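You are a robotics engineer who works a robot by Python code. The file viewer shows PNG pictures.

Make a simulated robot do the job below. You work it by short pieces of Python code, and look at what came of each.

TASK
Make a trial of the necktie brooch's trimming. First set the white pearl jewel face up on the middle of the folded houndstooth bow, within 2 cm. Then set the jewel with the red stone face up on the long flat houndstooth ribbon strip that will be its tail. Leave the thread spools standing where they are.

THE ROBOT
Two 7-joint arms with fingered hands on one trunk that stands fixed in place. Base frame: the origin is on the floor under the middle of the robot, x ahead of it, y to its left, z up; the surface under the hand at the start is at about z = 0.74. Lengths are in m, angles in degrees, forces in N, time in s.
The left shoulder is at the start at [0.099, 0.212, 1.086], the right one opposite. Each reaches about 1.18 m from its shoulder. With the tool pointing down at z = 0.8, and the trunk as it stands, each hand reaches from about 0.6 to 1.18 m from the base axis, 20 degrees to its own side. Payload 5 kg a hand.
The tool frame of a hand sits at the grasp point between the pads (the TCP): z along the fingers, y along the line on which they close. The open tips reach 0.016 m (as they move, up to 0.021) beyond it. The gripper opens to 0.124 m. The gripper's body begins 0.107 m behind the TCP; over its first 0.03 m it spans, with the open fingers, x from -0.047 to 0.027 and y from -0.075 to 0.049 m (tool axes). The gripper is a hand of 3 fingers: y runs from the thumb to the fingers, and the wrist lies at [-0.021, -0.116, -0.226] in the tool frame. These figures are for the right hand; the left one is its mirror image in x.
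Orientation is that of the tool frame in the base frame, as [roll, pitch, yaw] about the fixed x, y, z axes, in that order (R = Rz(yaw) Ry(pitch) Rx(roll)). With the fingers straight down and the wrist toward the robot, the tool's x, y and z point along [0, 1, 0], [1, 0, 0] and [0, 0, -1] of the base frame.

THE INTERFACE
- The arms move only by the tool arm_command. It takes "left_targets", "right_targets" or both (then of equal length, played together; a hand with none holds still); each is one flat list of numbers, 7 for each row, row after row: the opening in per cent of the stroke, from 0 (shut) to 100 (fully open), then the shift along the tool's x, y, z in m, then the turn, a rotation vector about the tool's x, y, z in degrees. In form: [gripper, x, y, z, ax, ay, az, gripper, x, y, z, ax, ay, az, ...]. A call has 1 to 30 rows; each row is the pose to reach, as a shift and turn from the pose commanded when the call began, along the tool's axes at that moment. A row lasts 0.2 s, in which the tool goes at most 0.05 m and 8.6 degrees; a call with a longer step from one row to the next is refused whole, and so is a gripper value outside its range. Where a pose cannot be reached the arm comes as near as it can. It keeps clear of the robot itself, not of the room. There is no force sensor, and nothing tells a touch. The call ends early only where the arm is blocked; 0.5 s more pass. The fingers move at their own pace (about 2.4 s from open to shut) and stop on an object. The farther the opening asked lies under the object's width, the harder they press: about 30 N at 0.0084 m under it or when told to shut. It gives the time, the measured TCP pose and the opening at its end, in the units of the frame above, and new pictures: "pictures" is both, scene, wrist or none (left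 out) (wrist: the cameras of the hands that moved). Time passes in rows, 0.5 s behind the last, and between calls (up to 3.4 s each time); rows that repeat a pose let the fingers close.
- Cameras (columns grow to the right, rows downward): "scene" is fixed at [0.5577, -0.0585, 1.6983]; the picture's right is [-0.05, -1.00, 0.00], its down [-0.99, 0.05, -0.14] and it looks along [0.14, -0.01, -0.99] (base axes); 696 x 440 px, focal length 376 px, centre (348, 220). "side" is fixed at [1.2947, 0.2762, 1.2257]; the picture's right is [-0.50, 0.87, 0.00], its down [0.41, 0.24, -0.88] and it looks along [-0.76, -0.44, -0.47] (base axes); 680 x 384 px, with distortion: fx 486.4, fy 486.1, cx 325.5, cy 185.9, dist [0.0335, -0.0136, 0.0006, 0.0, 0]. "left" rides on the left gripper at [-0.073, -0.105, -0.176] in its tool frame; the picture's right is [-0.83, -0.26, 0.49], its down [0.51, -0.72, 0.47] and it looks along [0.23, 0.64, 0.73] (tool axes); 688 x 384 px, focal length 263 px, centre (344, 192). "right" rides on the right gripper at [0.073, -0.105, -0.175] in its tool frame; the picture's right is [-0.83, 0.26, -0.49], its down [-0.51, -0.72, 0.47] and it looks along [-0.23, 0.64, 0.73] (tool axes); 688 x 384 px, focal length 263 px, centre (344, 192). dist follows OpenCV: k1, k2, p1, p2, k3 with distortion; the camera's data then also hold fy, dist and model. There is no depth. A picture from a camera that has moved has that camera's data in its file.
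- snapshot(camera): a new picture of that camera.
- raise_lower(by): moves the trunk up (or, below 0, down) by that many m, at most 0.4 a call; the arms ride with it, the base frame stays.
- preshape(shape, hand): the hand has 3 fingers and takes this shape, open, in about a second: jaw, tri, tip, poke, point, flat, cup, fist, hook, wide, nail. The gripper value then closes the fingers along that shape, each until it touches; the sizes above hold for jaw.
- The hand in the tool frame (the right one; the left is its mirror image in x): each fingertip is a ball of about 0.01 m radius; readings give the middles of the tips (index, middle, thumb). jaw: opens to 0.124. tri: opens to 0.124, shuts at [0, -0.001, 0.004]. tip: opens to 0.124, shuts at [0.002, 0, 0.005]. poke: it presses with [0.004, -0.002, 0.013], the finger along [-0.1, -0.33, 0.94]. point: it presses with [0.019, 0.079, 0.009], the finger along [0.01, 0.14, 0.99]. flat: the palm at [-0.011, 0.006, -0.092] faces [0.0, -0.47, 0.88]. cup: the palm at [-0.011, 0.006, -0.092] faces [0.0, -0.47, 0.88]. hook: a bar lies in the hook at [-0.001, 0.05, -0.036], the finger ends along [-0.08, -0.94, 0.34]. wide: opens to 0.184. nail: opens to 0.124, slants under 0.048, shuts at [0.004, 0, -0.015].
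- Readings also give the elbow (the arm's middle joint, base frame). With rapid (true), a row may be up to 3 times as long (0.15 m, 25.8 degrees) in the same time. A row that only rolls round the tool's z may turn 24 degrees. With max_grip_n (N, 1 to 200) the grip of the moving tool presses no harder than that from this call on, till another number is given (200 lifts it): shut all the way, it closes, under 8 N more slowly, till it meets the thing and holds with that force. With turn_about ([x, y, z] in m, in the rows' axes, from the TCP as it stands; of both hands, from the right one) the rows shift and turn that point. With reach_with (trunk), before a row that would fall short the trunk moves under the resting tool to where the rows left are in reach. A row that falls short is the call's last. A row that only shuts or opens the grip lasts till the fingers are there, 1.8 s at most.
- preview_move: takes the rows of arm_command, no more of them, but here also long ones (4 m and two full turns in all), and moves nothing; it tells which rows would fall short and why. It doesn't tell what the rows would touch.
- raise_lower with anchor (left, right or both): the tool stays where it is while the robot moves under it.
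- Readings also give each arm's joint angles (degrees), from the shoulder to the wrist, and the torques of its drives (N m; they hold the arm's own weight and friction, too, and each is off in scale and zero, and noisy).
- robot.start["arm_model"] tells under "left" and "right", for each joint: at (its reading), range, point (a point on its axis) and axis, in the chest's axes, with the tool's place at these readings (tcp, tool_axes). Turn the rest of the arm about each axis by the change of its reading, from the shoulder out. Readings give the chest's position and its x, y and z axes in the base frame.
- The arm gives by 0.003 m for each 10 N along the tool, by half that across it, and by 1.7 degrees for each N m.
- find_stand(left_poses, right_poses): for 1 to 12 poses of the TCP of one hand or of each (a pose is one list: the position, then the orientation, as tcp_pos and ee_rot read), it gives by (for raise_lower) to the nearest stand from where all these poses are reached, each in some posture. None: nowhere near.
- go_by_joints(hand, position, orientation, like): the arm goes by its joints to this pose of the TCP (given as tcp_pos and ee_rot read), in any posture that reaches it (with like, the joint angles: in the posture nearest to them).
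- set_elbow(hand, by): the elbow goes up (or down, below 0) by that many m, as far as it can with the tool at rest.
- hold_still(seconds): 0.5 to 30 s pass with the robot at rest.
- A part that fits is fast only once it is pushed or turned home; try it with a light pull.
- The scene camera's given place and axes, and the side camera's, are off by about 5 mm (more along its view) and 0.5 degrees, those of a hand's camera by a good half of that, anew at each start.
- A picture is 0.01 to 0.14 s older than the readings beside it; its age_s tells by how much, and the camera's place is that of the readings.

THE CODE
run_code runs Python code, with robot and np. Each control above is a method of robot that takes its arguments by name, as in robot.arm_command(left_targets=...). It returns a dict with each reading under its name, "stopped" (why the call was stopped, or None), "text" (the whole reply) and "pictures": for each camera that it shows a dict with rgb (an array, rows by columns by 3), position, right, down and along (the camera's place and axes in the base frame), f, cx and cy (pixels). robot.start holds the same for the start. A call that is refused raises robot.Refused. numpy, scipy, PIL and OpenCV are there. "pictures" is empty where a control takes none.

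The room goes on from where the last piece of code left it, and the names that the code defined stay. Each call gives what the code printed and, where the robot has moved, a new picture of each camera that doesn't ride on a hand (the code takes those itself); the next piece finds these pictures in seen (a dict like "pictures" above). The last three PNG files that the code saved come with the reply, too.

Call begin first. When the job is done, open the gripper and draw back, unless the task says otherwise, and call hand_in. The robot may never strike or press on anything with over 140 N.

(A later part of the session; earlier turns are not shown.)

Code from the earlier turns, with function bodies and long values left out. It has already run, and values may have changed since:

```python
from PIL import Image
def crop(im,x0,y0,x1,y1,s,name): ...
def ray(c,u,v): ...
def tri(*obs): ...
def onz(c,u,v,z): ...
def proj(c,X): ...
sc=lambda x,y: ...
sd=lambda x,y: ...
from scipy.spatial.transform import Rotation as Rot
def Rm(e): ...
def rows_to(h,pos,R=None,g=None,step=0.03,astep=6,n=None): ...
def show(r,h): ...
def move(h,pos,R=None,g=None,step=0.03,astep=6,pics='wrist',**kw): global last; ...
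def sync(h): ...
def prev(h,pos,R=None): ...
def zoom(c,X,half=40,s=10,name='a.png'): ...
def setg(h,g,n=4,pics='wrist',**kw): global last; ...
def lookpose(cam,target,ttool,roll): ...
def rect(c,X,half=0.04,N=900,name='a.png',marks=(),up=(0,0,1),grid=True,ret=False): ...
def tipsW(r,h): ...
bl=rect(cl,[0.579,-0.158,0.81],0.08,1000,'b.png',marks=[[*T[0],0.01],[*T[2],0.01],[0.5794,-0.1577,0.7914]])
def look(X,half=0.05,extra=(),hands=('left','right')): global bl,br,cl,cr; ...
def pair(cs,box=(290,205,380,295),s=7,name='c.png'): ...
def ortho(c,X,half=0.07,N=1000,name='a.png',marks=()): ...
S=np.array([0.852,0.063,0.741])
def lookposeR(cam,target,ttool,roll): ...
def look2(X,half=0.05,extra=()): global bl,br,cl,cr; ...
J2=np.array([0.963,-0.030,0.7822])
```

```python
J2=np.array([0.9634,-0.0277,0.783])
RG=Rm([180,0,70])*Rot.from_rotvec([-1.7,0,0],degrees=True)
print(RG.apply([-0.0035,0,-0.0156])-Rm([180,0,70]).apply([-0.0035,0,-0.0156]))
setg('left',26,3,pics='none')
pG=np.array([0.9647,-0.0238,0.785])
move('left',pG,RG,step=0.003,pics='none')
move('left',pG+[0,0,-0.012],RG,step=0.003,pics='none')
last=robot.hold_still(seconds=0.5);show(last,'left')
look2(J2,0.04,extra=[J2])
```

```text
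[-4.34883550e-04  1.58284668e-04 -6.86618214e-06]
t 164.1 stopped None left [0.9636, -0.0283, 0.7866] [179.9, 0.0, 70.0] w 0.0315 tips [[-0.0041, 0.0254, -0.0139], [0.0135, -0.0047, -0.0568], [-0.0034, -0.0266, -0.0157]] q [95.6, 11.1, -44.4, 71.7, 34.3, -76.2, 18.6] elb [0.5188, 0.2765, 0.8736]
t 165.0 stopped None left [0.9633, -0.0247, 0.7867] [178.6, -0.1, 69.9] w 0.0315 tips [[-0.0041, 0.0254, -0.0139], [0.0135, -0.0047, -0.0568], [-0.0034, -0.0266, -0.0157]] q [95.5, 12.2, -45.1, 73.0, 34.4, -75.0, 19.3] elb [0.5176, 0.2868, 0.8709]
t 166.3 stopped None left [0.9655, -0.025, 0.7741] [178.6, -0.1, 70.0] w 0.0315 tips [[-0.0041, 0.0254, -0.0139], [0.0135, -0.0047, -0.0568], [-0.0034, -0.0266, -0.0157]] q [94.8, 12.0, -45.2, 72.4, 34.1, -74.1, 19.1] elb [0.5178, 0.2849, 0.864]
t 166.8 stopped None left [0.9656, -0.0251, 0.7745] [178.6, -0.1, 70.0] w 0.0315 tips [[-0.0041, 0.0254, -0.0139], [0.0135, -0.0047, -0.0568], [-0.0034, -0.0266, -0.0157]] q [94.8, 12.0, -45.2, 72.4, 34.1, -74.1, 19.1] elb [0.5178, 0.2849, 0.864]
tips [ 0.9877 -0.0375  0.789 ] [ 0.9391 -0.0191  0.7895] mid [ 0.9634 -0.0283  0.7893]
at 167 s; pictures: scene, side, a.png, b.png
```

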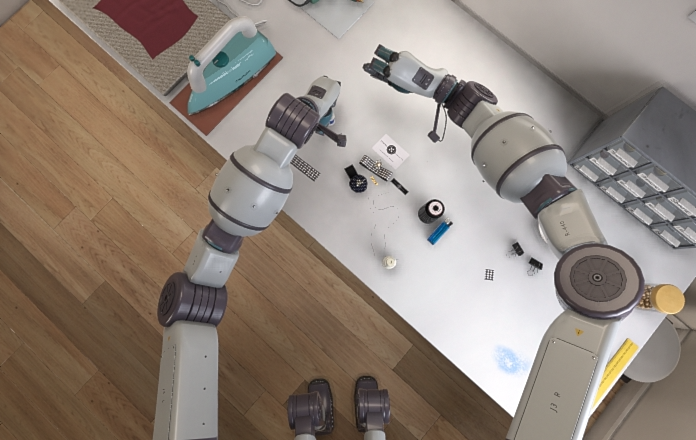

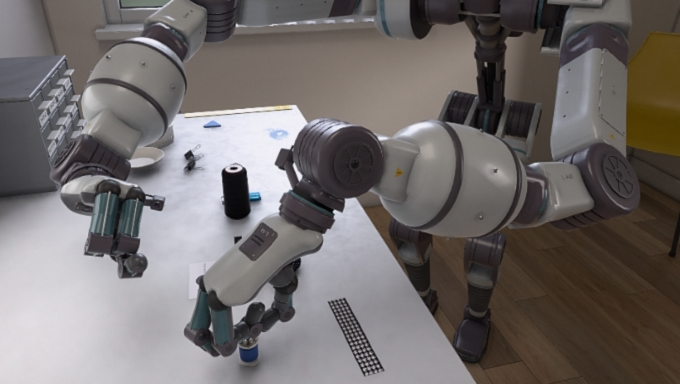

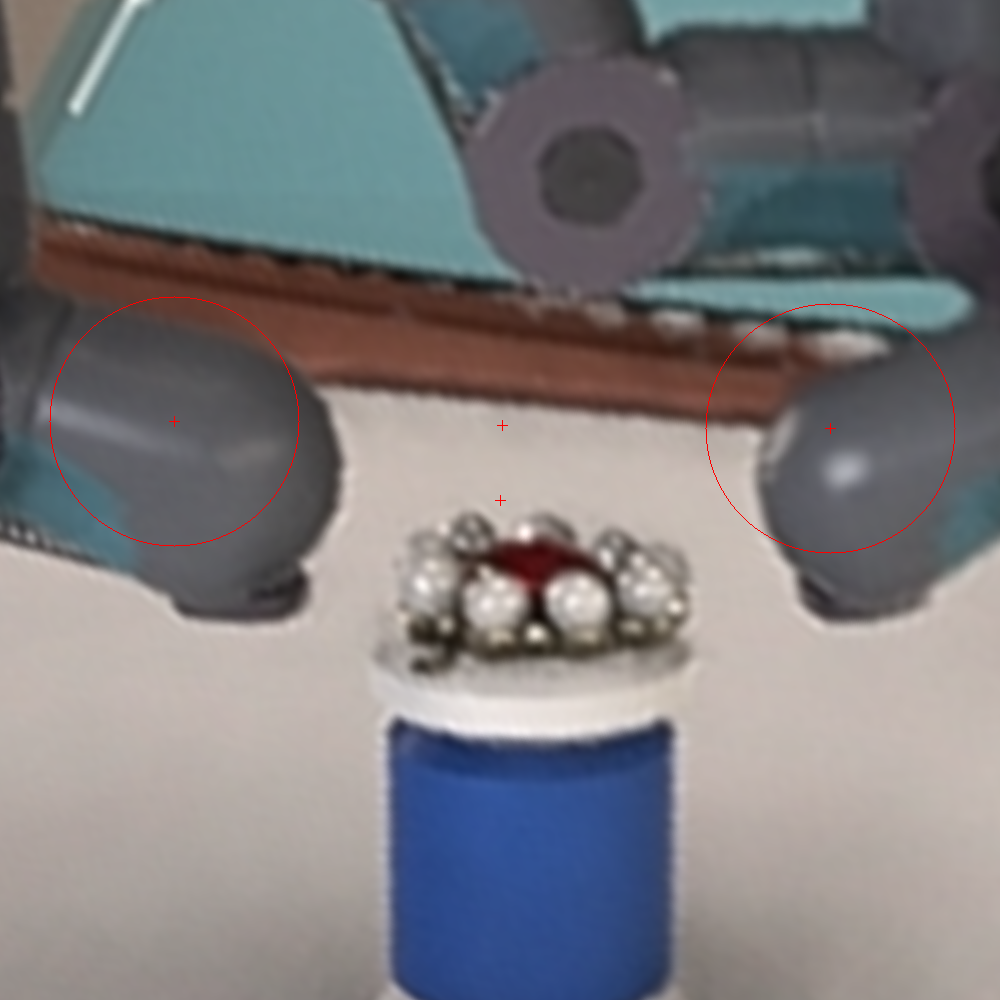

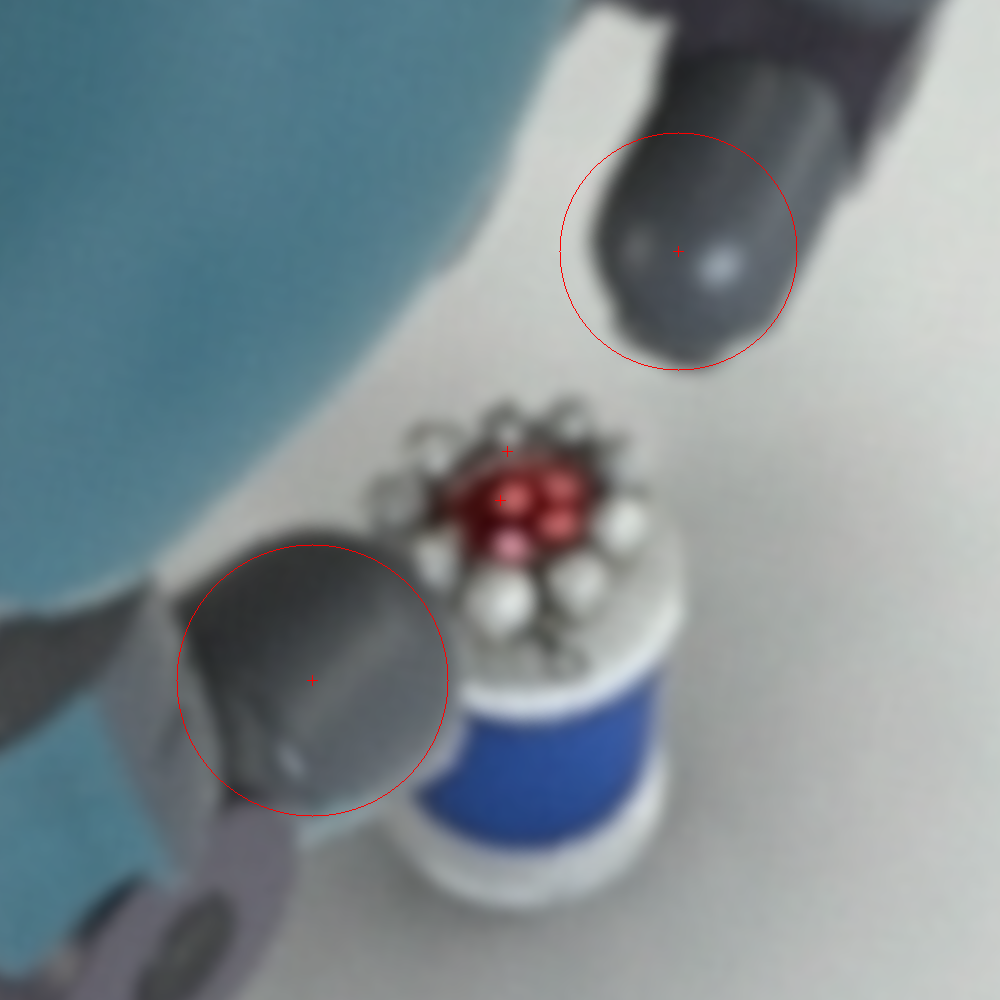

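```python
move('left',pG+[-0.0003,0.0005,-0.014],RG,step=0.001,pics='none')
setg('left',19,4,pics='none')
look2(J2+[0,0,-0.004],0.03,extra=[J2])
```

```text
t 167.6 stopped None left [0.9638, -0.0223, 0.774] [178.6, -0.1, 70.0] w 0.0315 tips [[-0.0041, 0.0254, -0.0139], [0.0135, -0.0047, -0.0568], [-0.0034, -0.0266, -0.0157]] q [94.6, 12.2, -45.2, 72.7, 34.0, -74.0, 19.2] elb [0.5135, 0.2871, 0.8637]
t 169.0 stopped None left [0.9638, -0.0225, 0.774] [178.6, -0.1, 70.0] w 0.0247 tips [[-0.0047, 0.0226, -0.014], [0.0126, -0.0032, -0.0565], [-0.0024, -0.0227, -0.0168]] q [94.6, 12.2, -45.2, 72.7, 34.0, -74.0, 19.2] elb [0.5135, 0.2871, 0.8637]
tips [ 0.9831 -0.0346  0.7885] [ 0.9413 -0.0169  0.7902] mid [ 0.9622 -0.0257  0.7894]
at 169 s; pictures: scene, side, a.png, b.png
```

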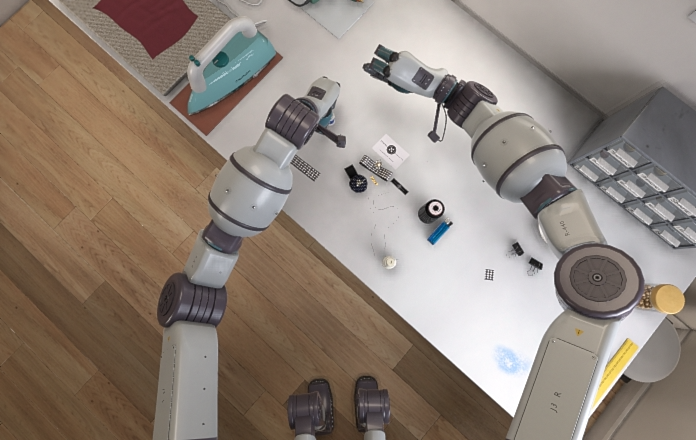

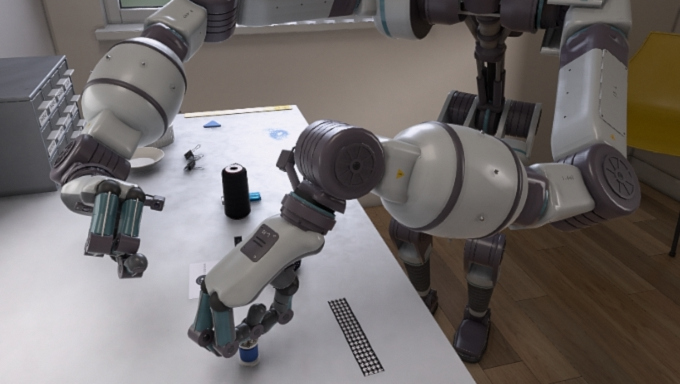

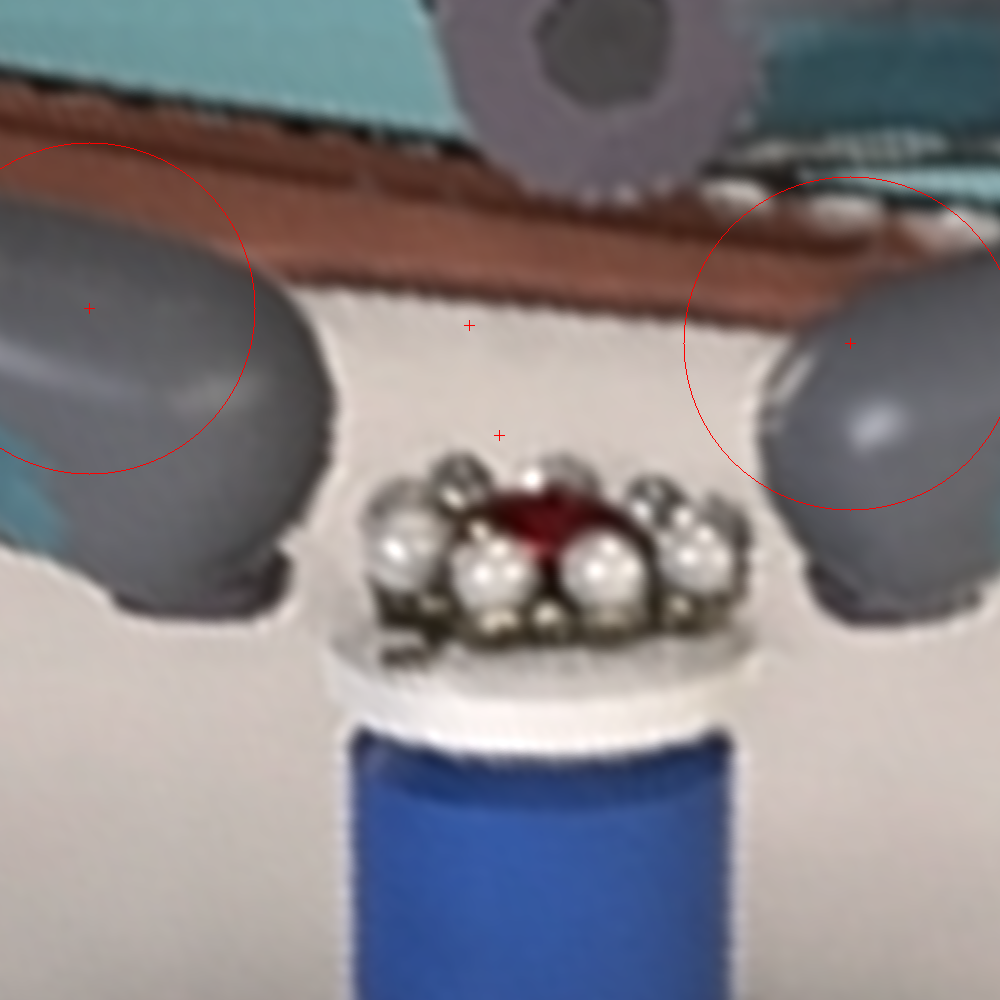

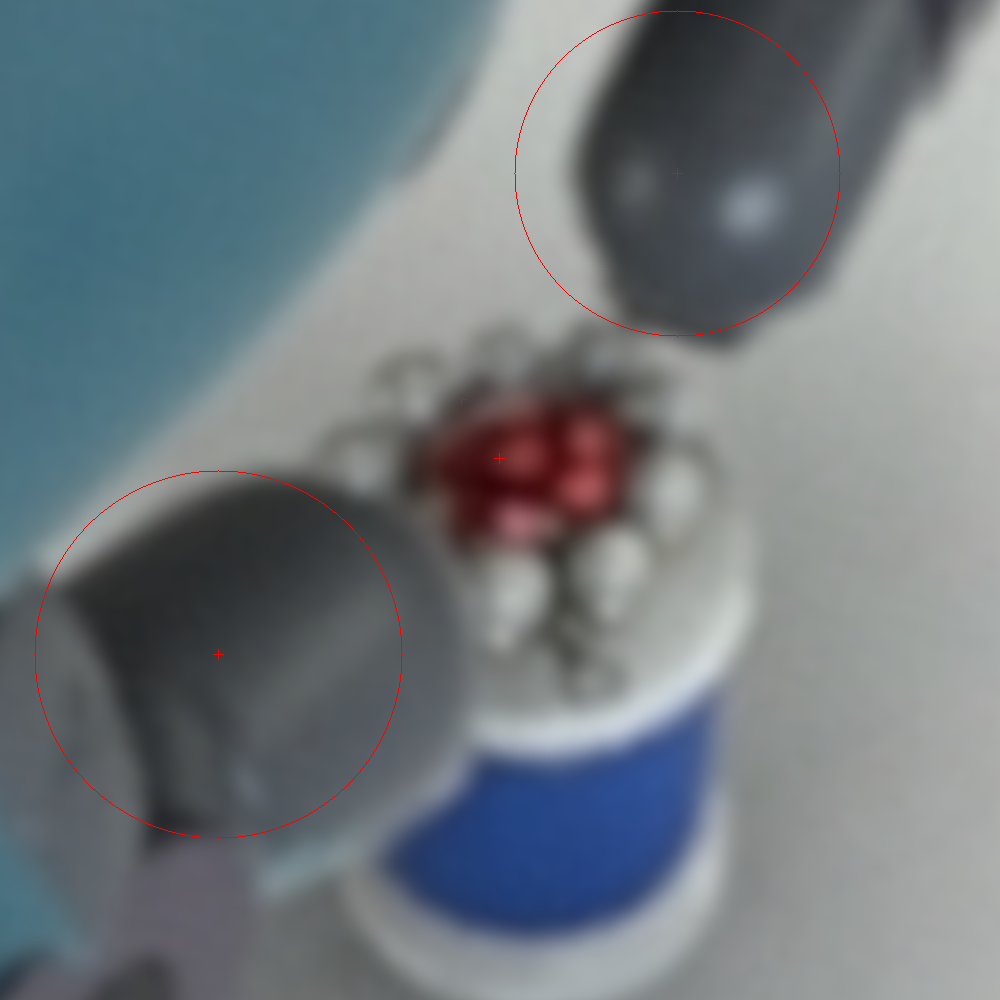

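```python
move('left',pG+[-0.0003,0.0002,-0.0145],RG,step=0.001,pics='none')
setg('left',0,8,pics='none',max_grip_n=4)
last=robot.hold_still(seconds=1.5);show(last,'left')
look2(J2+[0,0,-0.004],0.03,extra=[J2])
```

```text
t 169.5 stopped None left [0.9631, -0.0235, 0.7711] [178.6, 0.0, 70.0] w 0.0246 tips [[-0.0047, 0.0226, -0.014], [0.0126, -0.0032, -0.0565], [-0.0024, -0.0227, -0.0168]] q [94.6, 12.1, -45.2, 72.6, 34.0, -74.0, 19.2] elb [0.5159, 0.2885, 0.8657]
t 171.7 stopped None left [0.9631, -0.0234, 0.7715] [178.6, -0.1, 70.0] w 0.015 tips [[-0.0051, 0.0171, -0.0141], [0.0138, -0.0051, -0.0662], [-0.0021, -0.0205, -0.0162]] q [94.6, 12.1, -45.2, 72.6, 34.0, -74.0, 19.2] elb [0.5159, 0.2885, 0.8657]
t 173.2 stopped None left [0.9631, -0.0234, 0.7715] [178.6, -0.1, 70.0] w 0.015 tips [[-0.0051, 0.0171, -0.0141], [0.0138, -0.0051, -0.0662], [-0.0021, -0.0205, -0.0162]] q [94.6, 12.1, -45.2, 72.6, 34.0, -74.0, 19.2] elb [0.5159, 0.2885, 0.8657]
tips [ 0.9771 -0.0339  0.786 ] [ 0.9427 -0.0183  0.7872] mid [ 0.9599 -0.0261  0.7866]
at 173 s; pictures: scene, side, a.png, b.png
```

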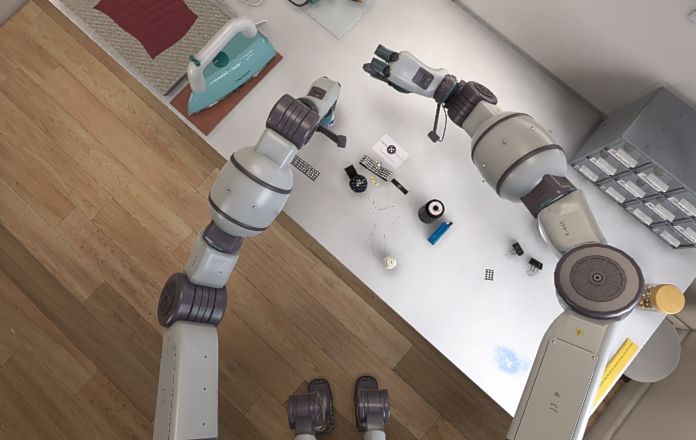

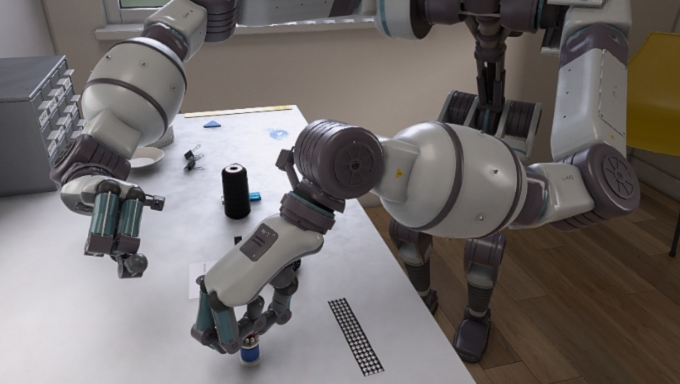

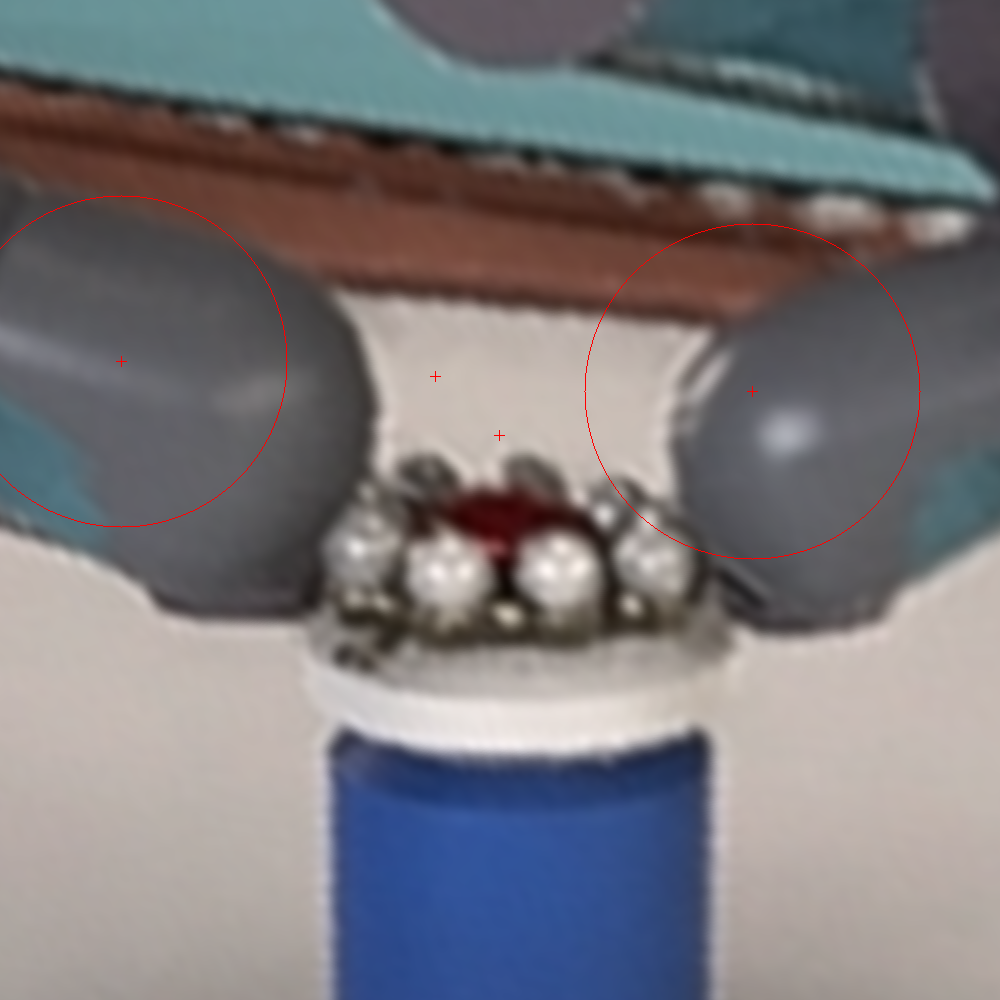

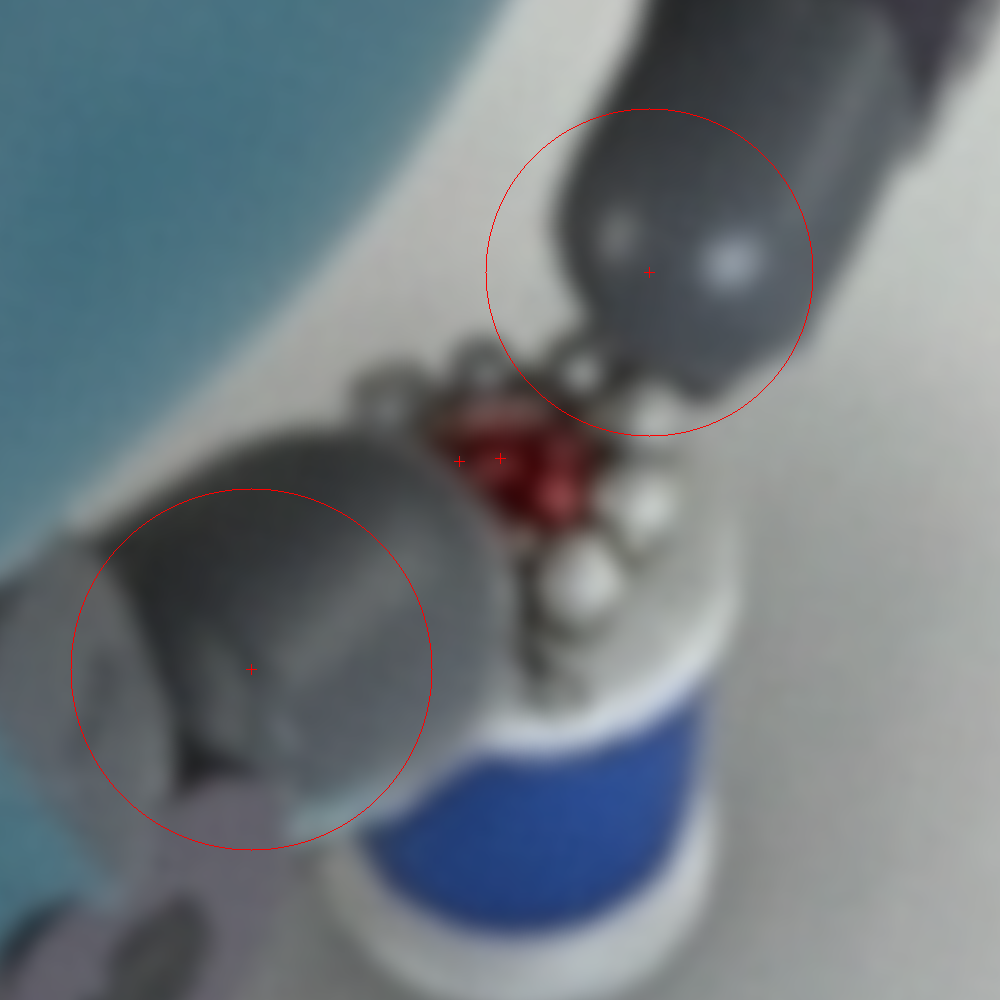

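```python
move('left',pG+[-0.0003,0.0002,-0.0105],RG,step=0.0008,pics='none')
last=robot.hold_still(seconds=1.0);show(last,'left')
look2(J2+[0,0,-0.004],0.03,extra=[J2])
```

```text
t 174.6 stopped None left [0.9633, -0.023, 0.7748] [178.6, -0.1, 70.0] w 0.0149 tips [[-0.0051, 0.0171, -0.0141], [0.0138, -0.0051, -0.0662], [-0.0021, -0.0205, -0.0162]] q [94.7, 12.2, -45.1, 72.8, 34.1, -74.3, 19.2] elb [0.5149, 0.2891, 0.8666]
t 175.6 stopped None left [0.9633, -0.023, 0.7747] [178.6, -0.1, 70.0] w 0.0149 tips [[-0.0051, 0.0171, -0.0141], [0.0138, -0.0051, -0.0662], [-0.0021, -0.0205, -0.0162]] q [94.7, 12.2, -45.1, 72.8, 34.1, -74.3, 19.2] elb [0.5149, 0.2891, 0.8666]
tips [ 0.9773 -0.0335  0.7892] [ 0.9429 -0.0179  0.7904] mid [ 0.9601 -0.0257  0.7898]
at 176 s; pictures: scene, side, a.png, b.png
```

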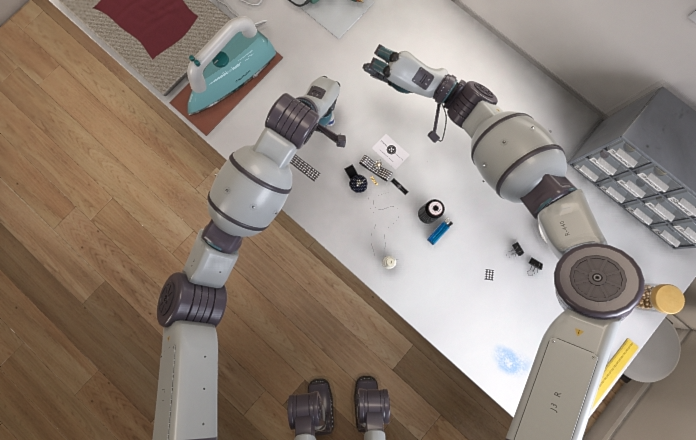

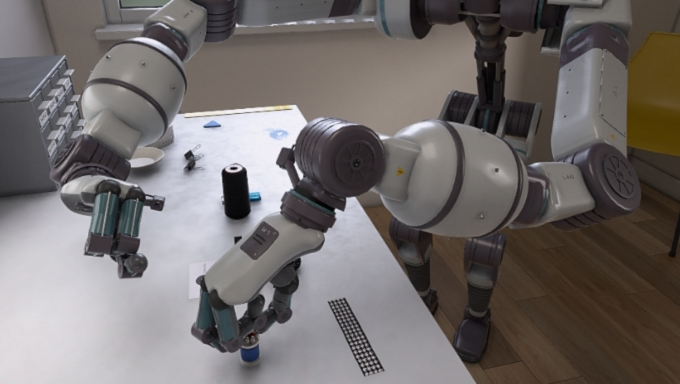

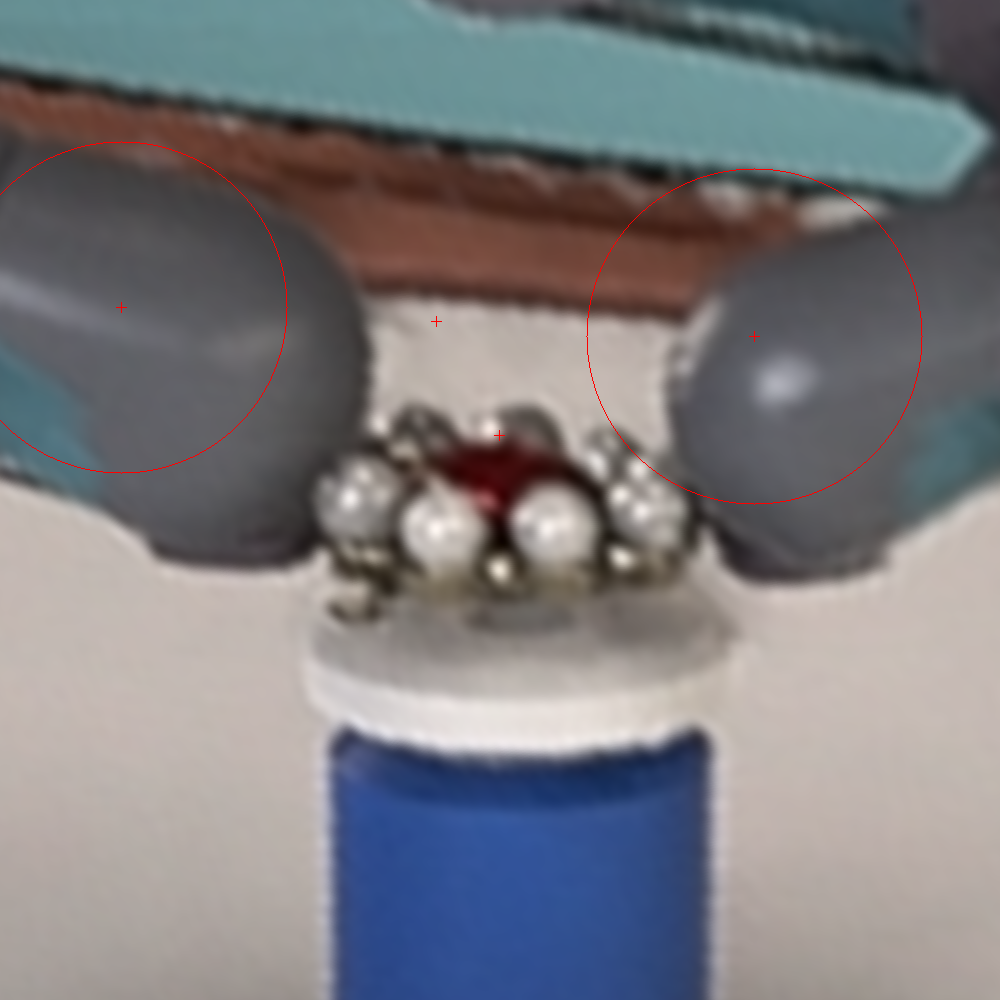

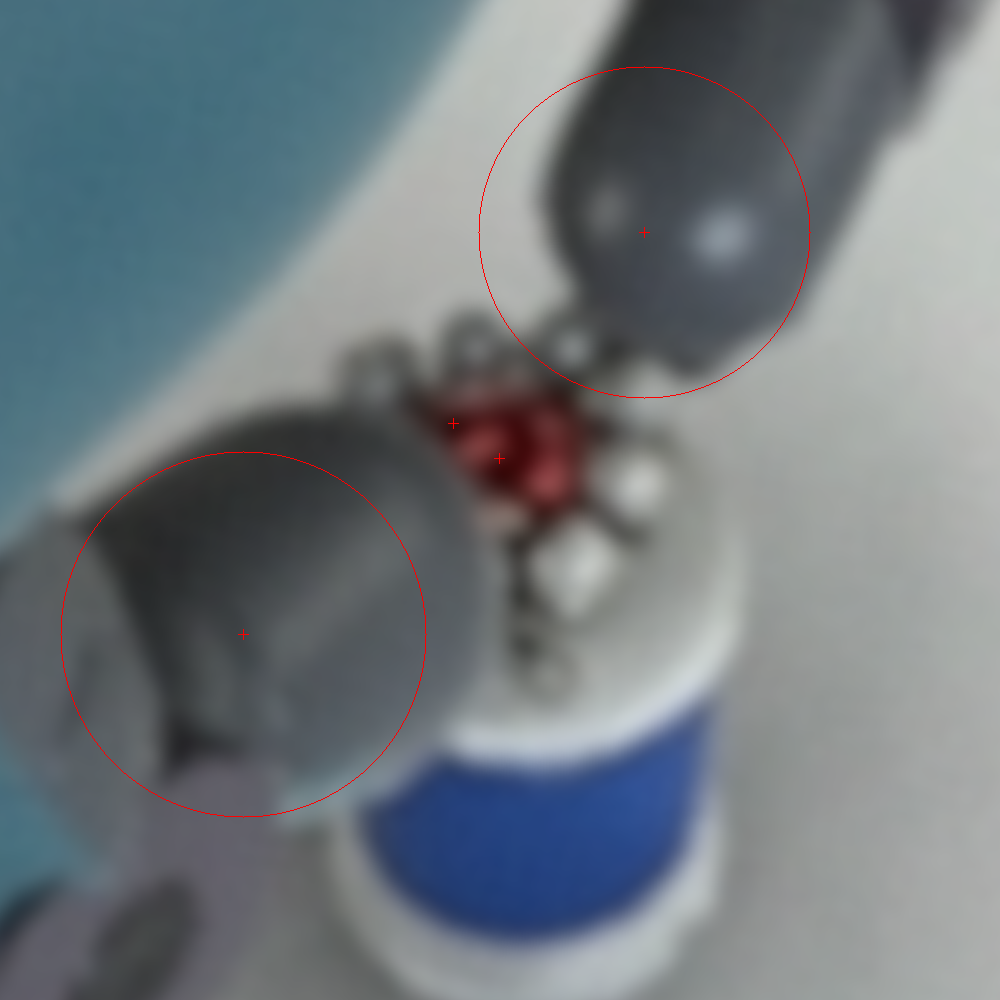

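```python
move('left',pG+[0,0,0.01],RG,step=0.004,pics='none')
look2(J2+[0,0,0.0],0.05,extra=[J2]);Image.open('a.png').save('c.png')
RP=Rm([180,0,85])*Rot.from_rotvec([-1.7,0,0],degrees=True)
move('left',[0.90,0.03,0.79],RP,step=0.01,astep=2,pics='none')
c=robot.snapshot(camera='left')['pictures']['left'];cl_s0=c
ortho(c,[0.852,0.063,0.741],0.09,name='b.png',marks=[S])
pR2,RR2=lookposeR([0.84,-0.235,0.86],S+[0,0,0.01],[0.36,0.38,0.85],-35)
print(pR2,pR2+RR2.apply([-0.021,-0.116,-0.226]));prev('right',pR2,RR2)
```

```text
t 177.3 stopped None left [0.9651, -0.0242, 0.7951] [178.6, -0.1, 70.0] w 0.0149 tips [[-0.0051, 0.0171, -0.0141], [0.0138, -0.0051, -0.0662], [-0.0021, -0.0205, -0.0162]] q [95.9, 12.0, -44.6, 73.1, 34.5, -75.9, 19.1] elb [0.5207, 0.2841, 0.8736]
tips [ 0.9791 -0.0347  0.8096] [ 0.9447 -0.0191  0.8108] mid [ 0.9619 -0.0269  0.8102]
t 179.5 stopped None left [0.8989, 0.0292, 0.7916] [178.2, 0.1, 84.9] w 0.0149 tips [[-0.0051, 0.0171, -0.0141], [0.0138, -0.0051, -0.0662], [-0.0021, -0.0205, -0.0162]] q [89.3, 18.6, -43.7, 90.1, 26.0, -86.1, 36.9] elb [0.4832, 0.3434, 0.8337]
[ 0.97076582 -0.06256038  0.87199488] [ 0.89847838 -0.30219442  0.92019294]
every row is in reach
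right fingertips at the last pose, as now bent (base frame): [[0.932, -0.112, 0.901], [0.952, -0.119, 0.91], [0.934, -0.058, 0.887]]
at 180 s; pictures: scene, side, a.png, c.png, b.png
```

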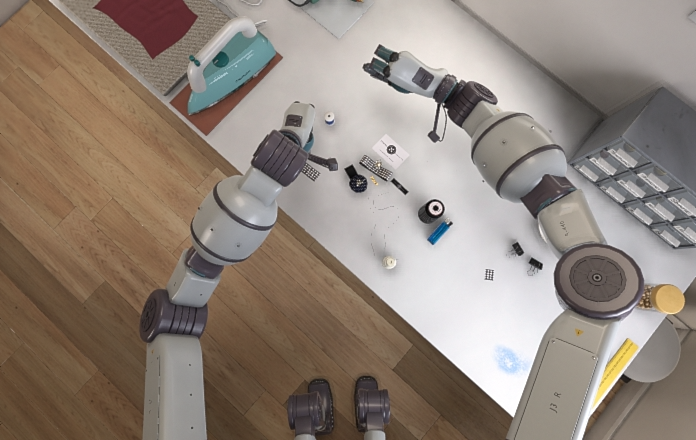

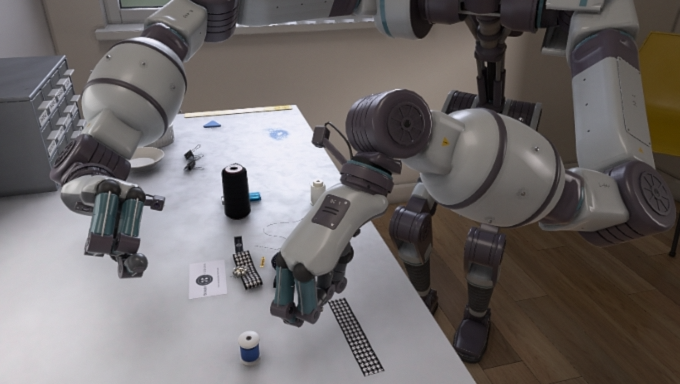

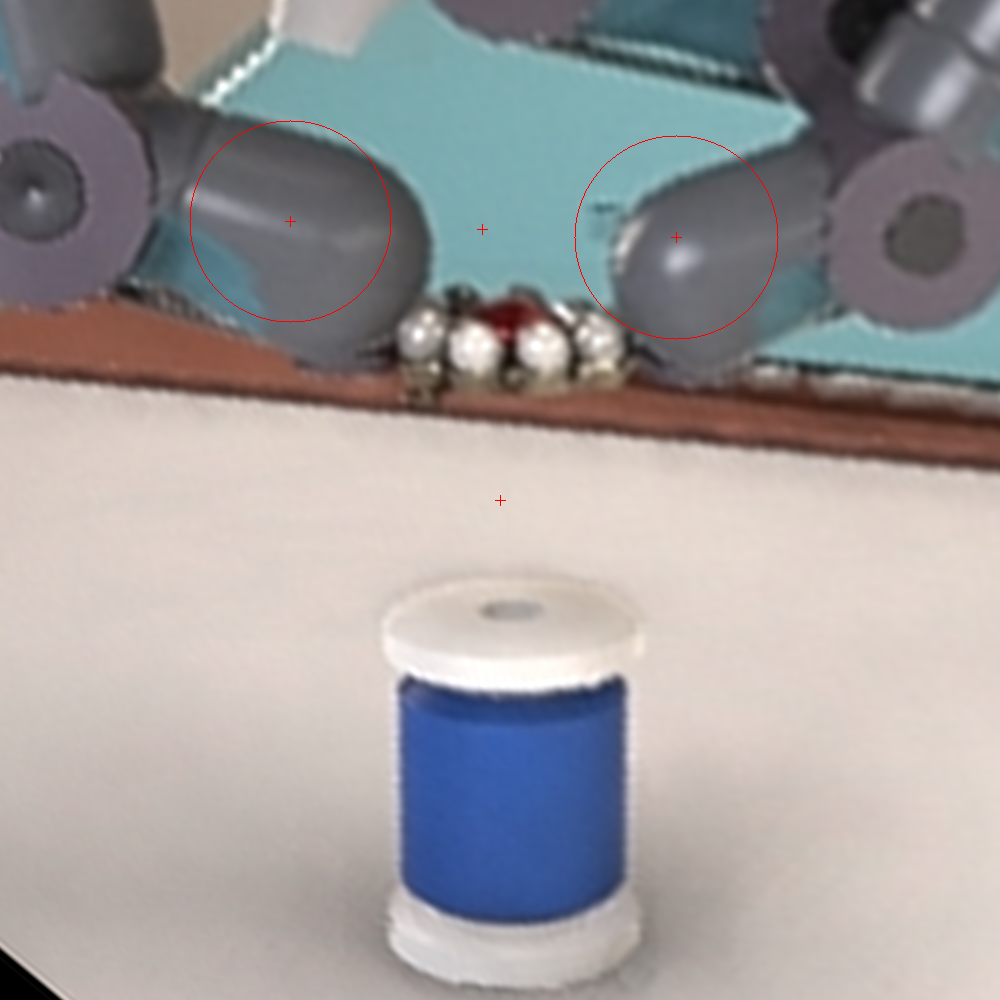

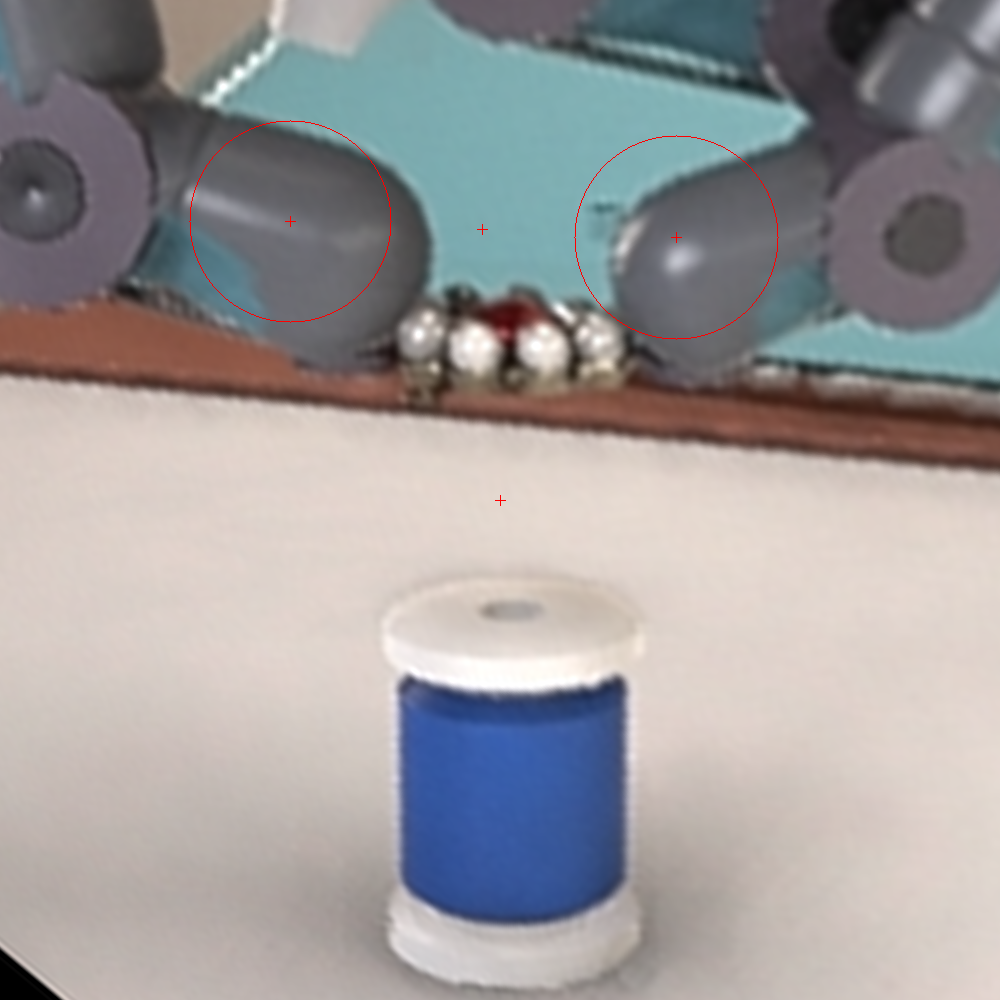

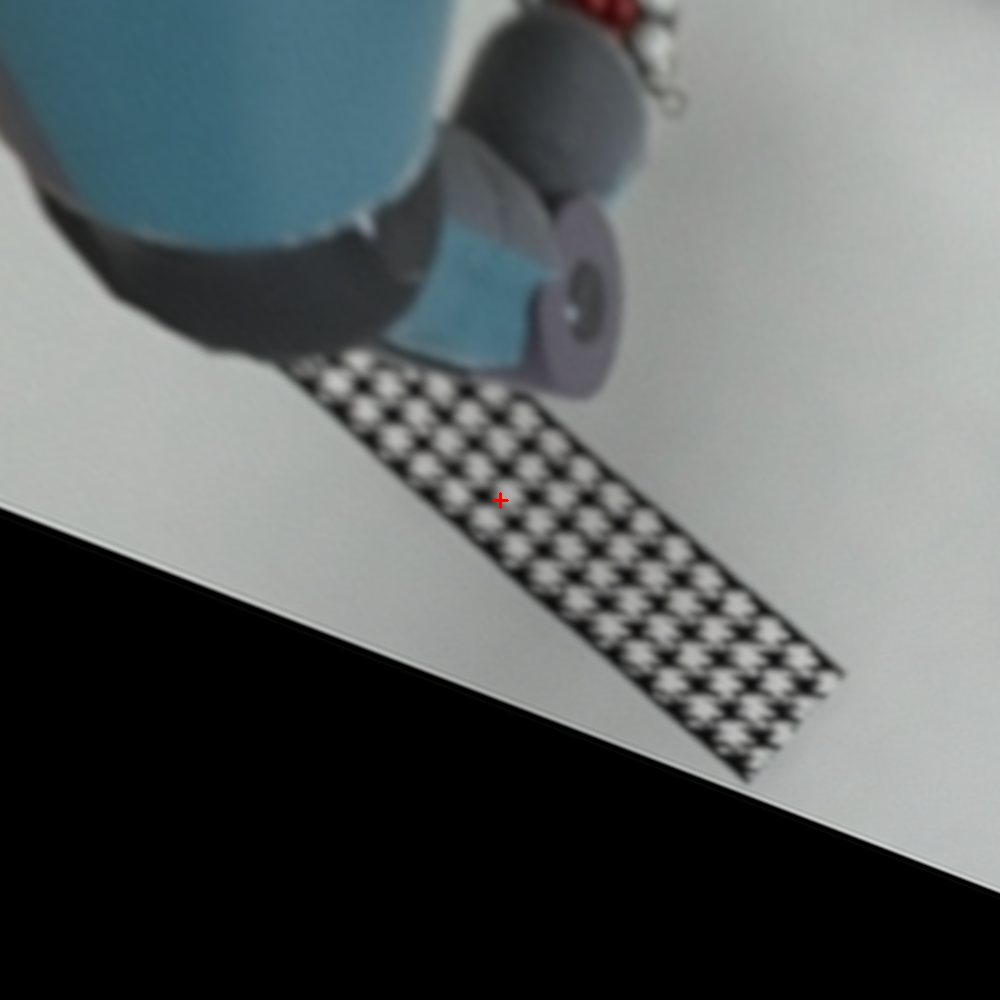

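```python
S=np.array([0.854,0.062,0.741])
move('left',[0.857,0.065,0.765],RP,step=0.01,pics='none')
move('right',pR2+[0,-0.01,0.01],RR2,step=0.015,astep=3,pics='none')
last=robot.hold_still(seconds=0.5)
look2(S+[0,0,0.015],0.085,extra=[S])
```

```text
t 181.4 stopped None left [0.8565, 0.0639, 0.7657] [178.3, 0.1, 84.7] w 0.0149 tips [[-0.0051, 0.0171, -0.0141], [0.0138, -0.0051, -0.0662], [-0.0021, -0.0205, -0.0162]] q [83.8, 23.7, -42.4, 98.2, 26.1, -86.8, 37.8] elb [0.449, 0.382, 0.8085]
t 184.1 stopped None right [0.9711, -0.0711, 0.8813] [126.6, 25.4, 162.9] w 0.0 tips [[0.009, -0.0068, -0.069], [-0.0144, -0.0077, -0.0684], [0.0268, 0.0199, -0.023]] q [-49.1, 146.7, 57.2, 63.0, 39.1, 53.1, 32.9] elb [0.5164, -0.4482, 1.0988]
tips [0.8729 0.0573 0.7801] [0.8356 0.0634 0.7811] mid [0.8543 0.0604 0.7806]
at 185 s; pictures: scene, side, a.png, b.png
```

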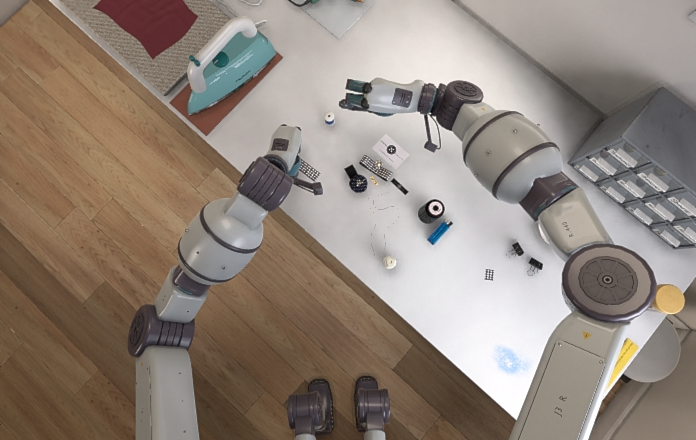

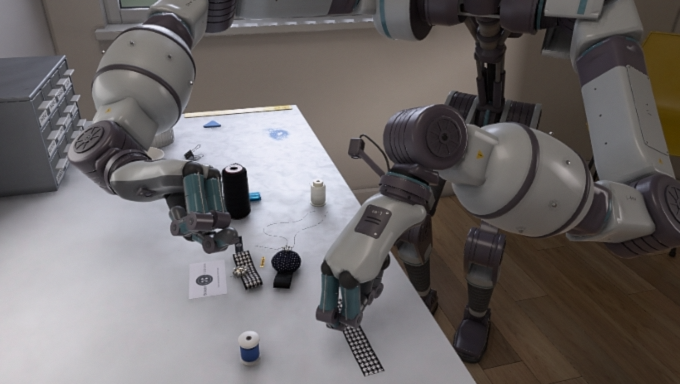

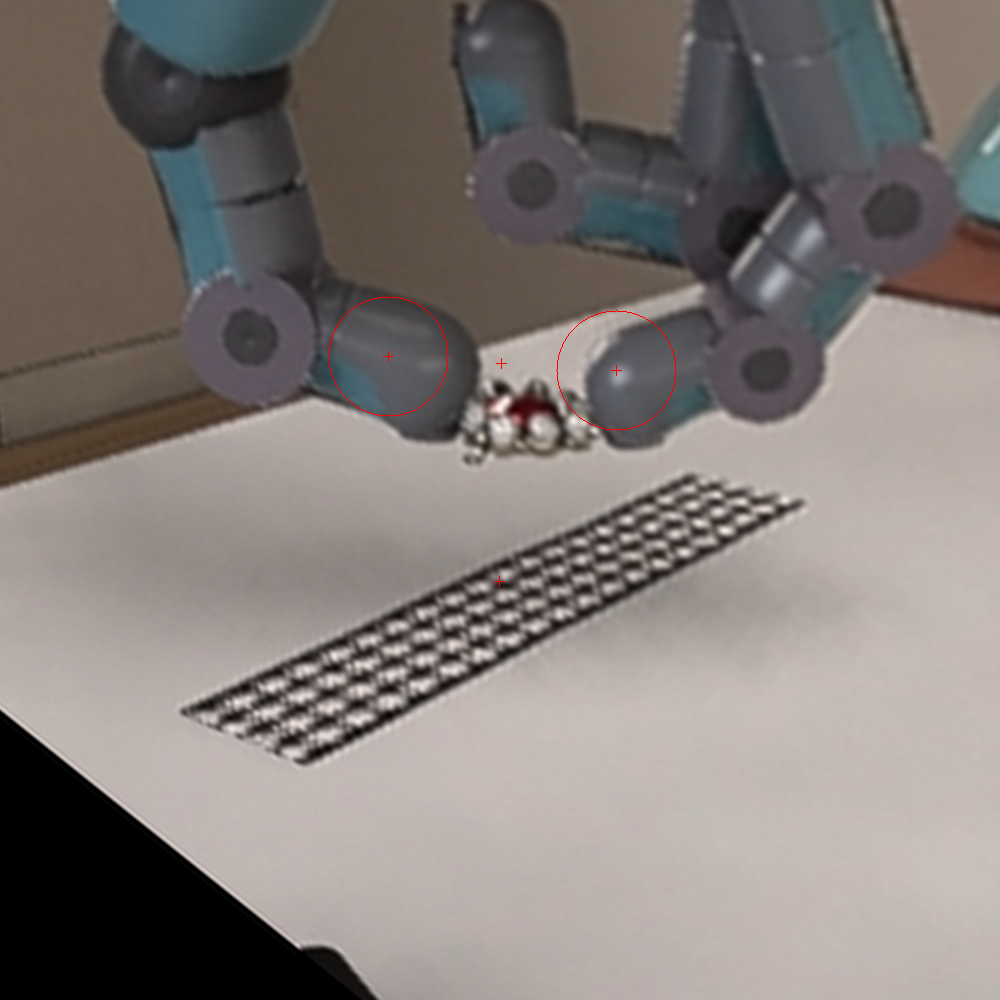

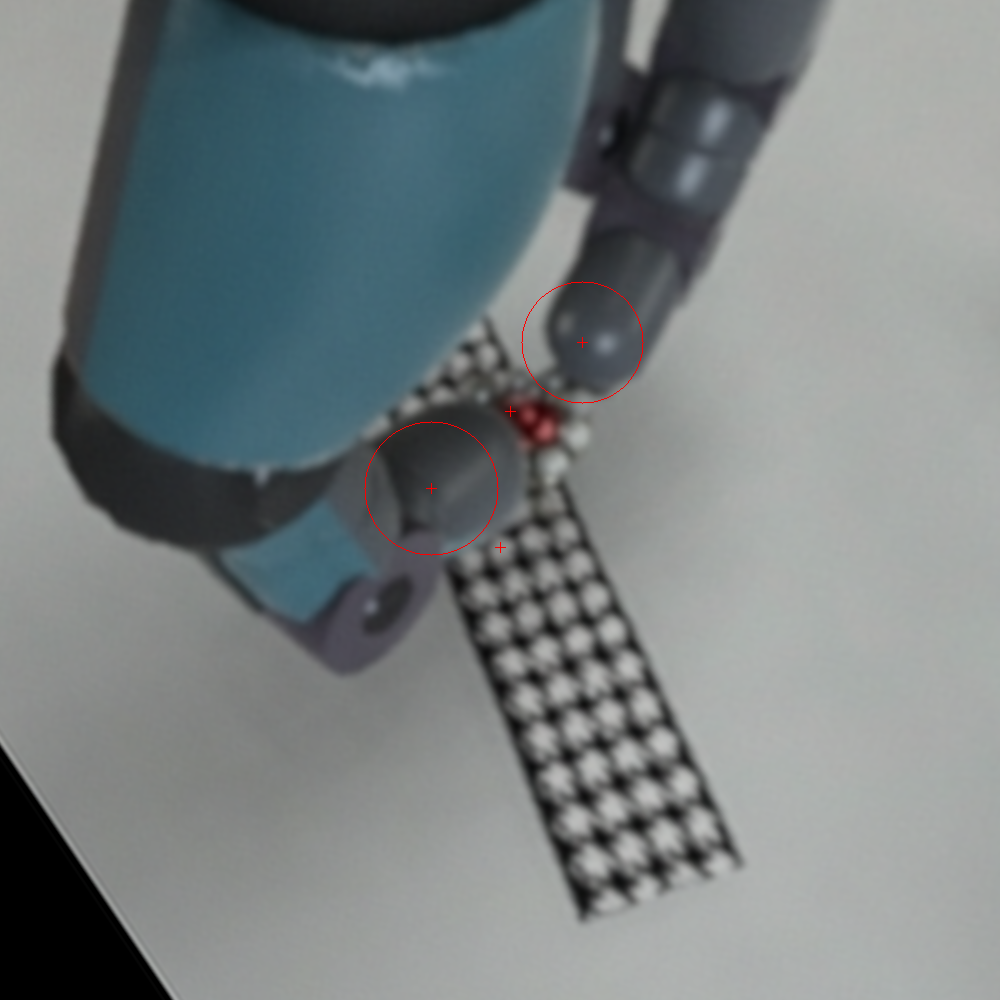

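```python
a=tri(br(181,711),bl(582,920));b=tri(br(305,765),bl(743,865));print(a,b)
zt=(a[0][2]+b[0][2])/2
cs=[onz(*br(*p),zt) for p in [(181,711),(305,765),(804,502),(693,474)]];print(cs,np.mean(cs,0))
j=tri(br(530,415),bl(525,423));print('jewel pearls',j)
print('delta',np.mean(cs,0)-j[0])
```

```text
(array([0.8033, 0.0194, 0.7382]), [0.0006, 0.0006]) (array([0.823 , 0.0012, 0.7383]), [0.0005, 0.0005])
[array([0.8038, 0.0198, 0.7382]), array([0.8234, 0.0018, 0.7382]), array([0.9156, 0.1063, 0.7382]), array([0.8961, 0.1237, 0.7382])] [0.859725 0.0629   0.7382  ]
jewel pearls (array([0.8592, 0.0604, 0.7718]), [0.0004, 0.0004])
delta [ 0.000525  0.0025   -0.0336  ]
at 185 s; pictures: none, as the robot has not moved
```

```python
pP=np.array([0.8562,0.0675,0.765])
move('left',pP+[0,0,-0.022],RP,step=0.004,pics='none')
last=robot.hold_still(seconds=0.5);show(last,'left');print(last['left_joint torques'])
look2(S+[0.003,0,0.003],0.045)
```

```text
t 186.3 stopped None left [0.857, 0.0673, 0.7449] [178.3, -0.1, 85.2] w 0.0149 tips [[-0.0051, 0.0171, -0.0141], [0.0138, -0.0051, -0.0662], [-0.0021, -0.0205, -0.0162]] q [82.6, 24.2, -43.3, 97.7, 25.4, -84.9, 38.6] elb [0.4414, 0.384, 0.8041]
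t 186.8 stopped None left [0.8571, 0.0671, 0.7448] [178.3, -0.1, 85.2] w 0.0149 tips [[-0.0051, 0.0171, -0.0141], [0.0138, -0.0051, -0.0662], [-0.0021, -0.0205, -0.0162]] q [82.6, 24.2, -43.3, 97.7, 25.3, -84.9, 38.6] elb [0.4414, 0.384, 0.8041]
[44.55, 2.0, 13.28, 8.8, -1.17, 1.1, 0.15]
tips [0.8733 0.0606 0.7594] [0.836  0.0667 0.7604] mid [0.8547 0.0637 0.7599]
at 187 s; pictures: scene, side, a.png, b.png
```

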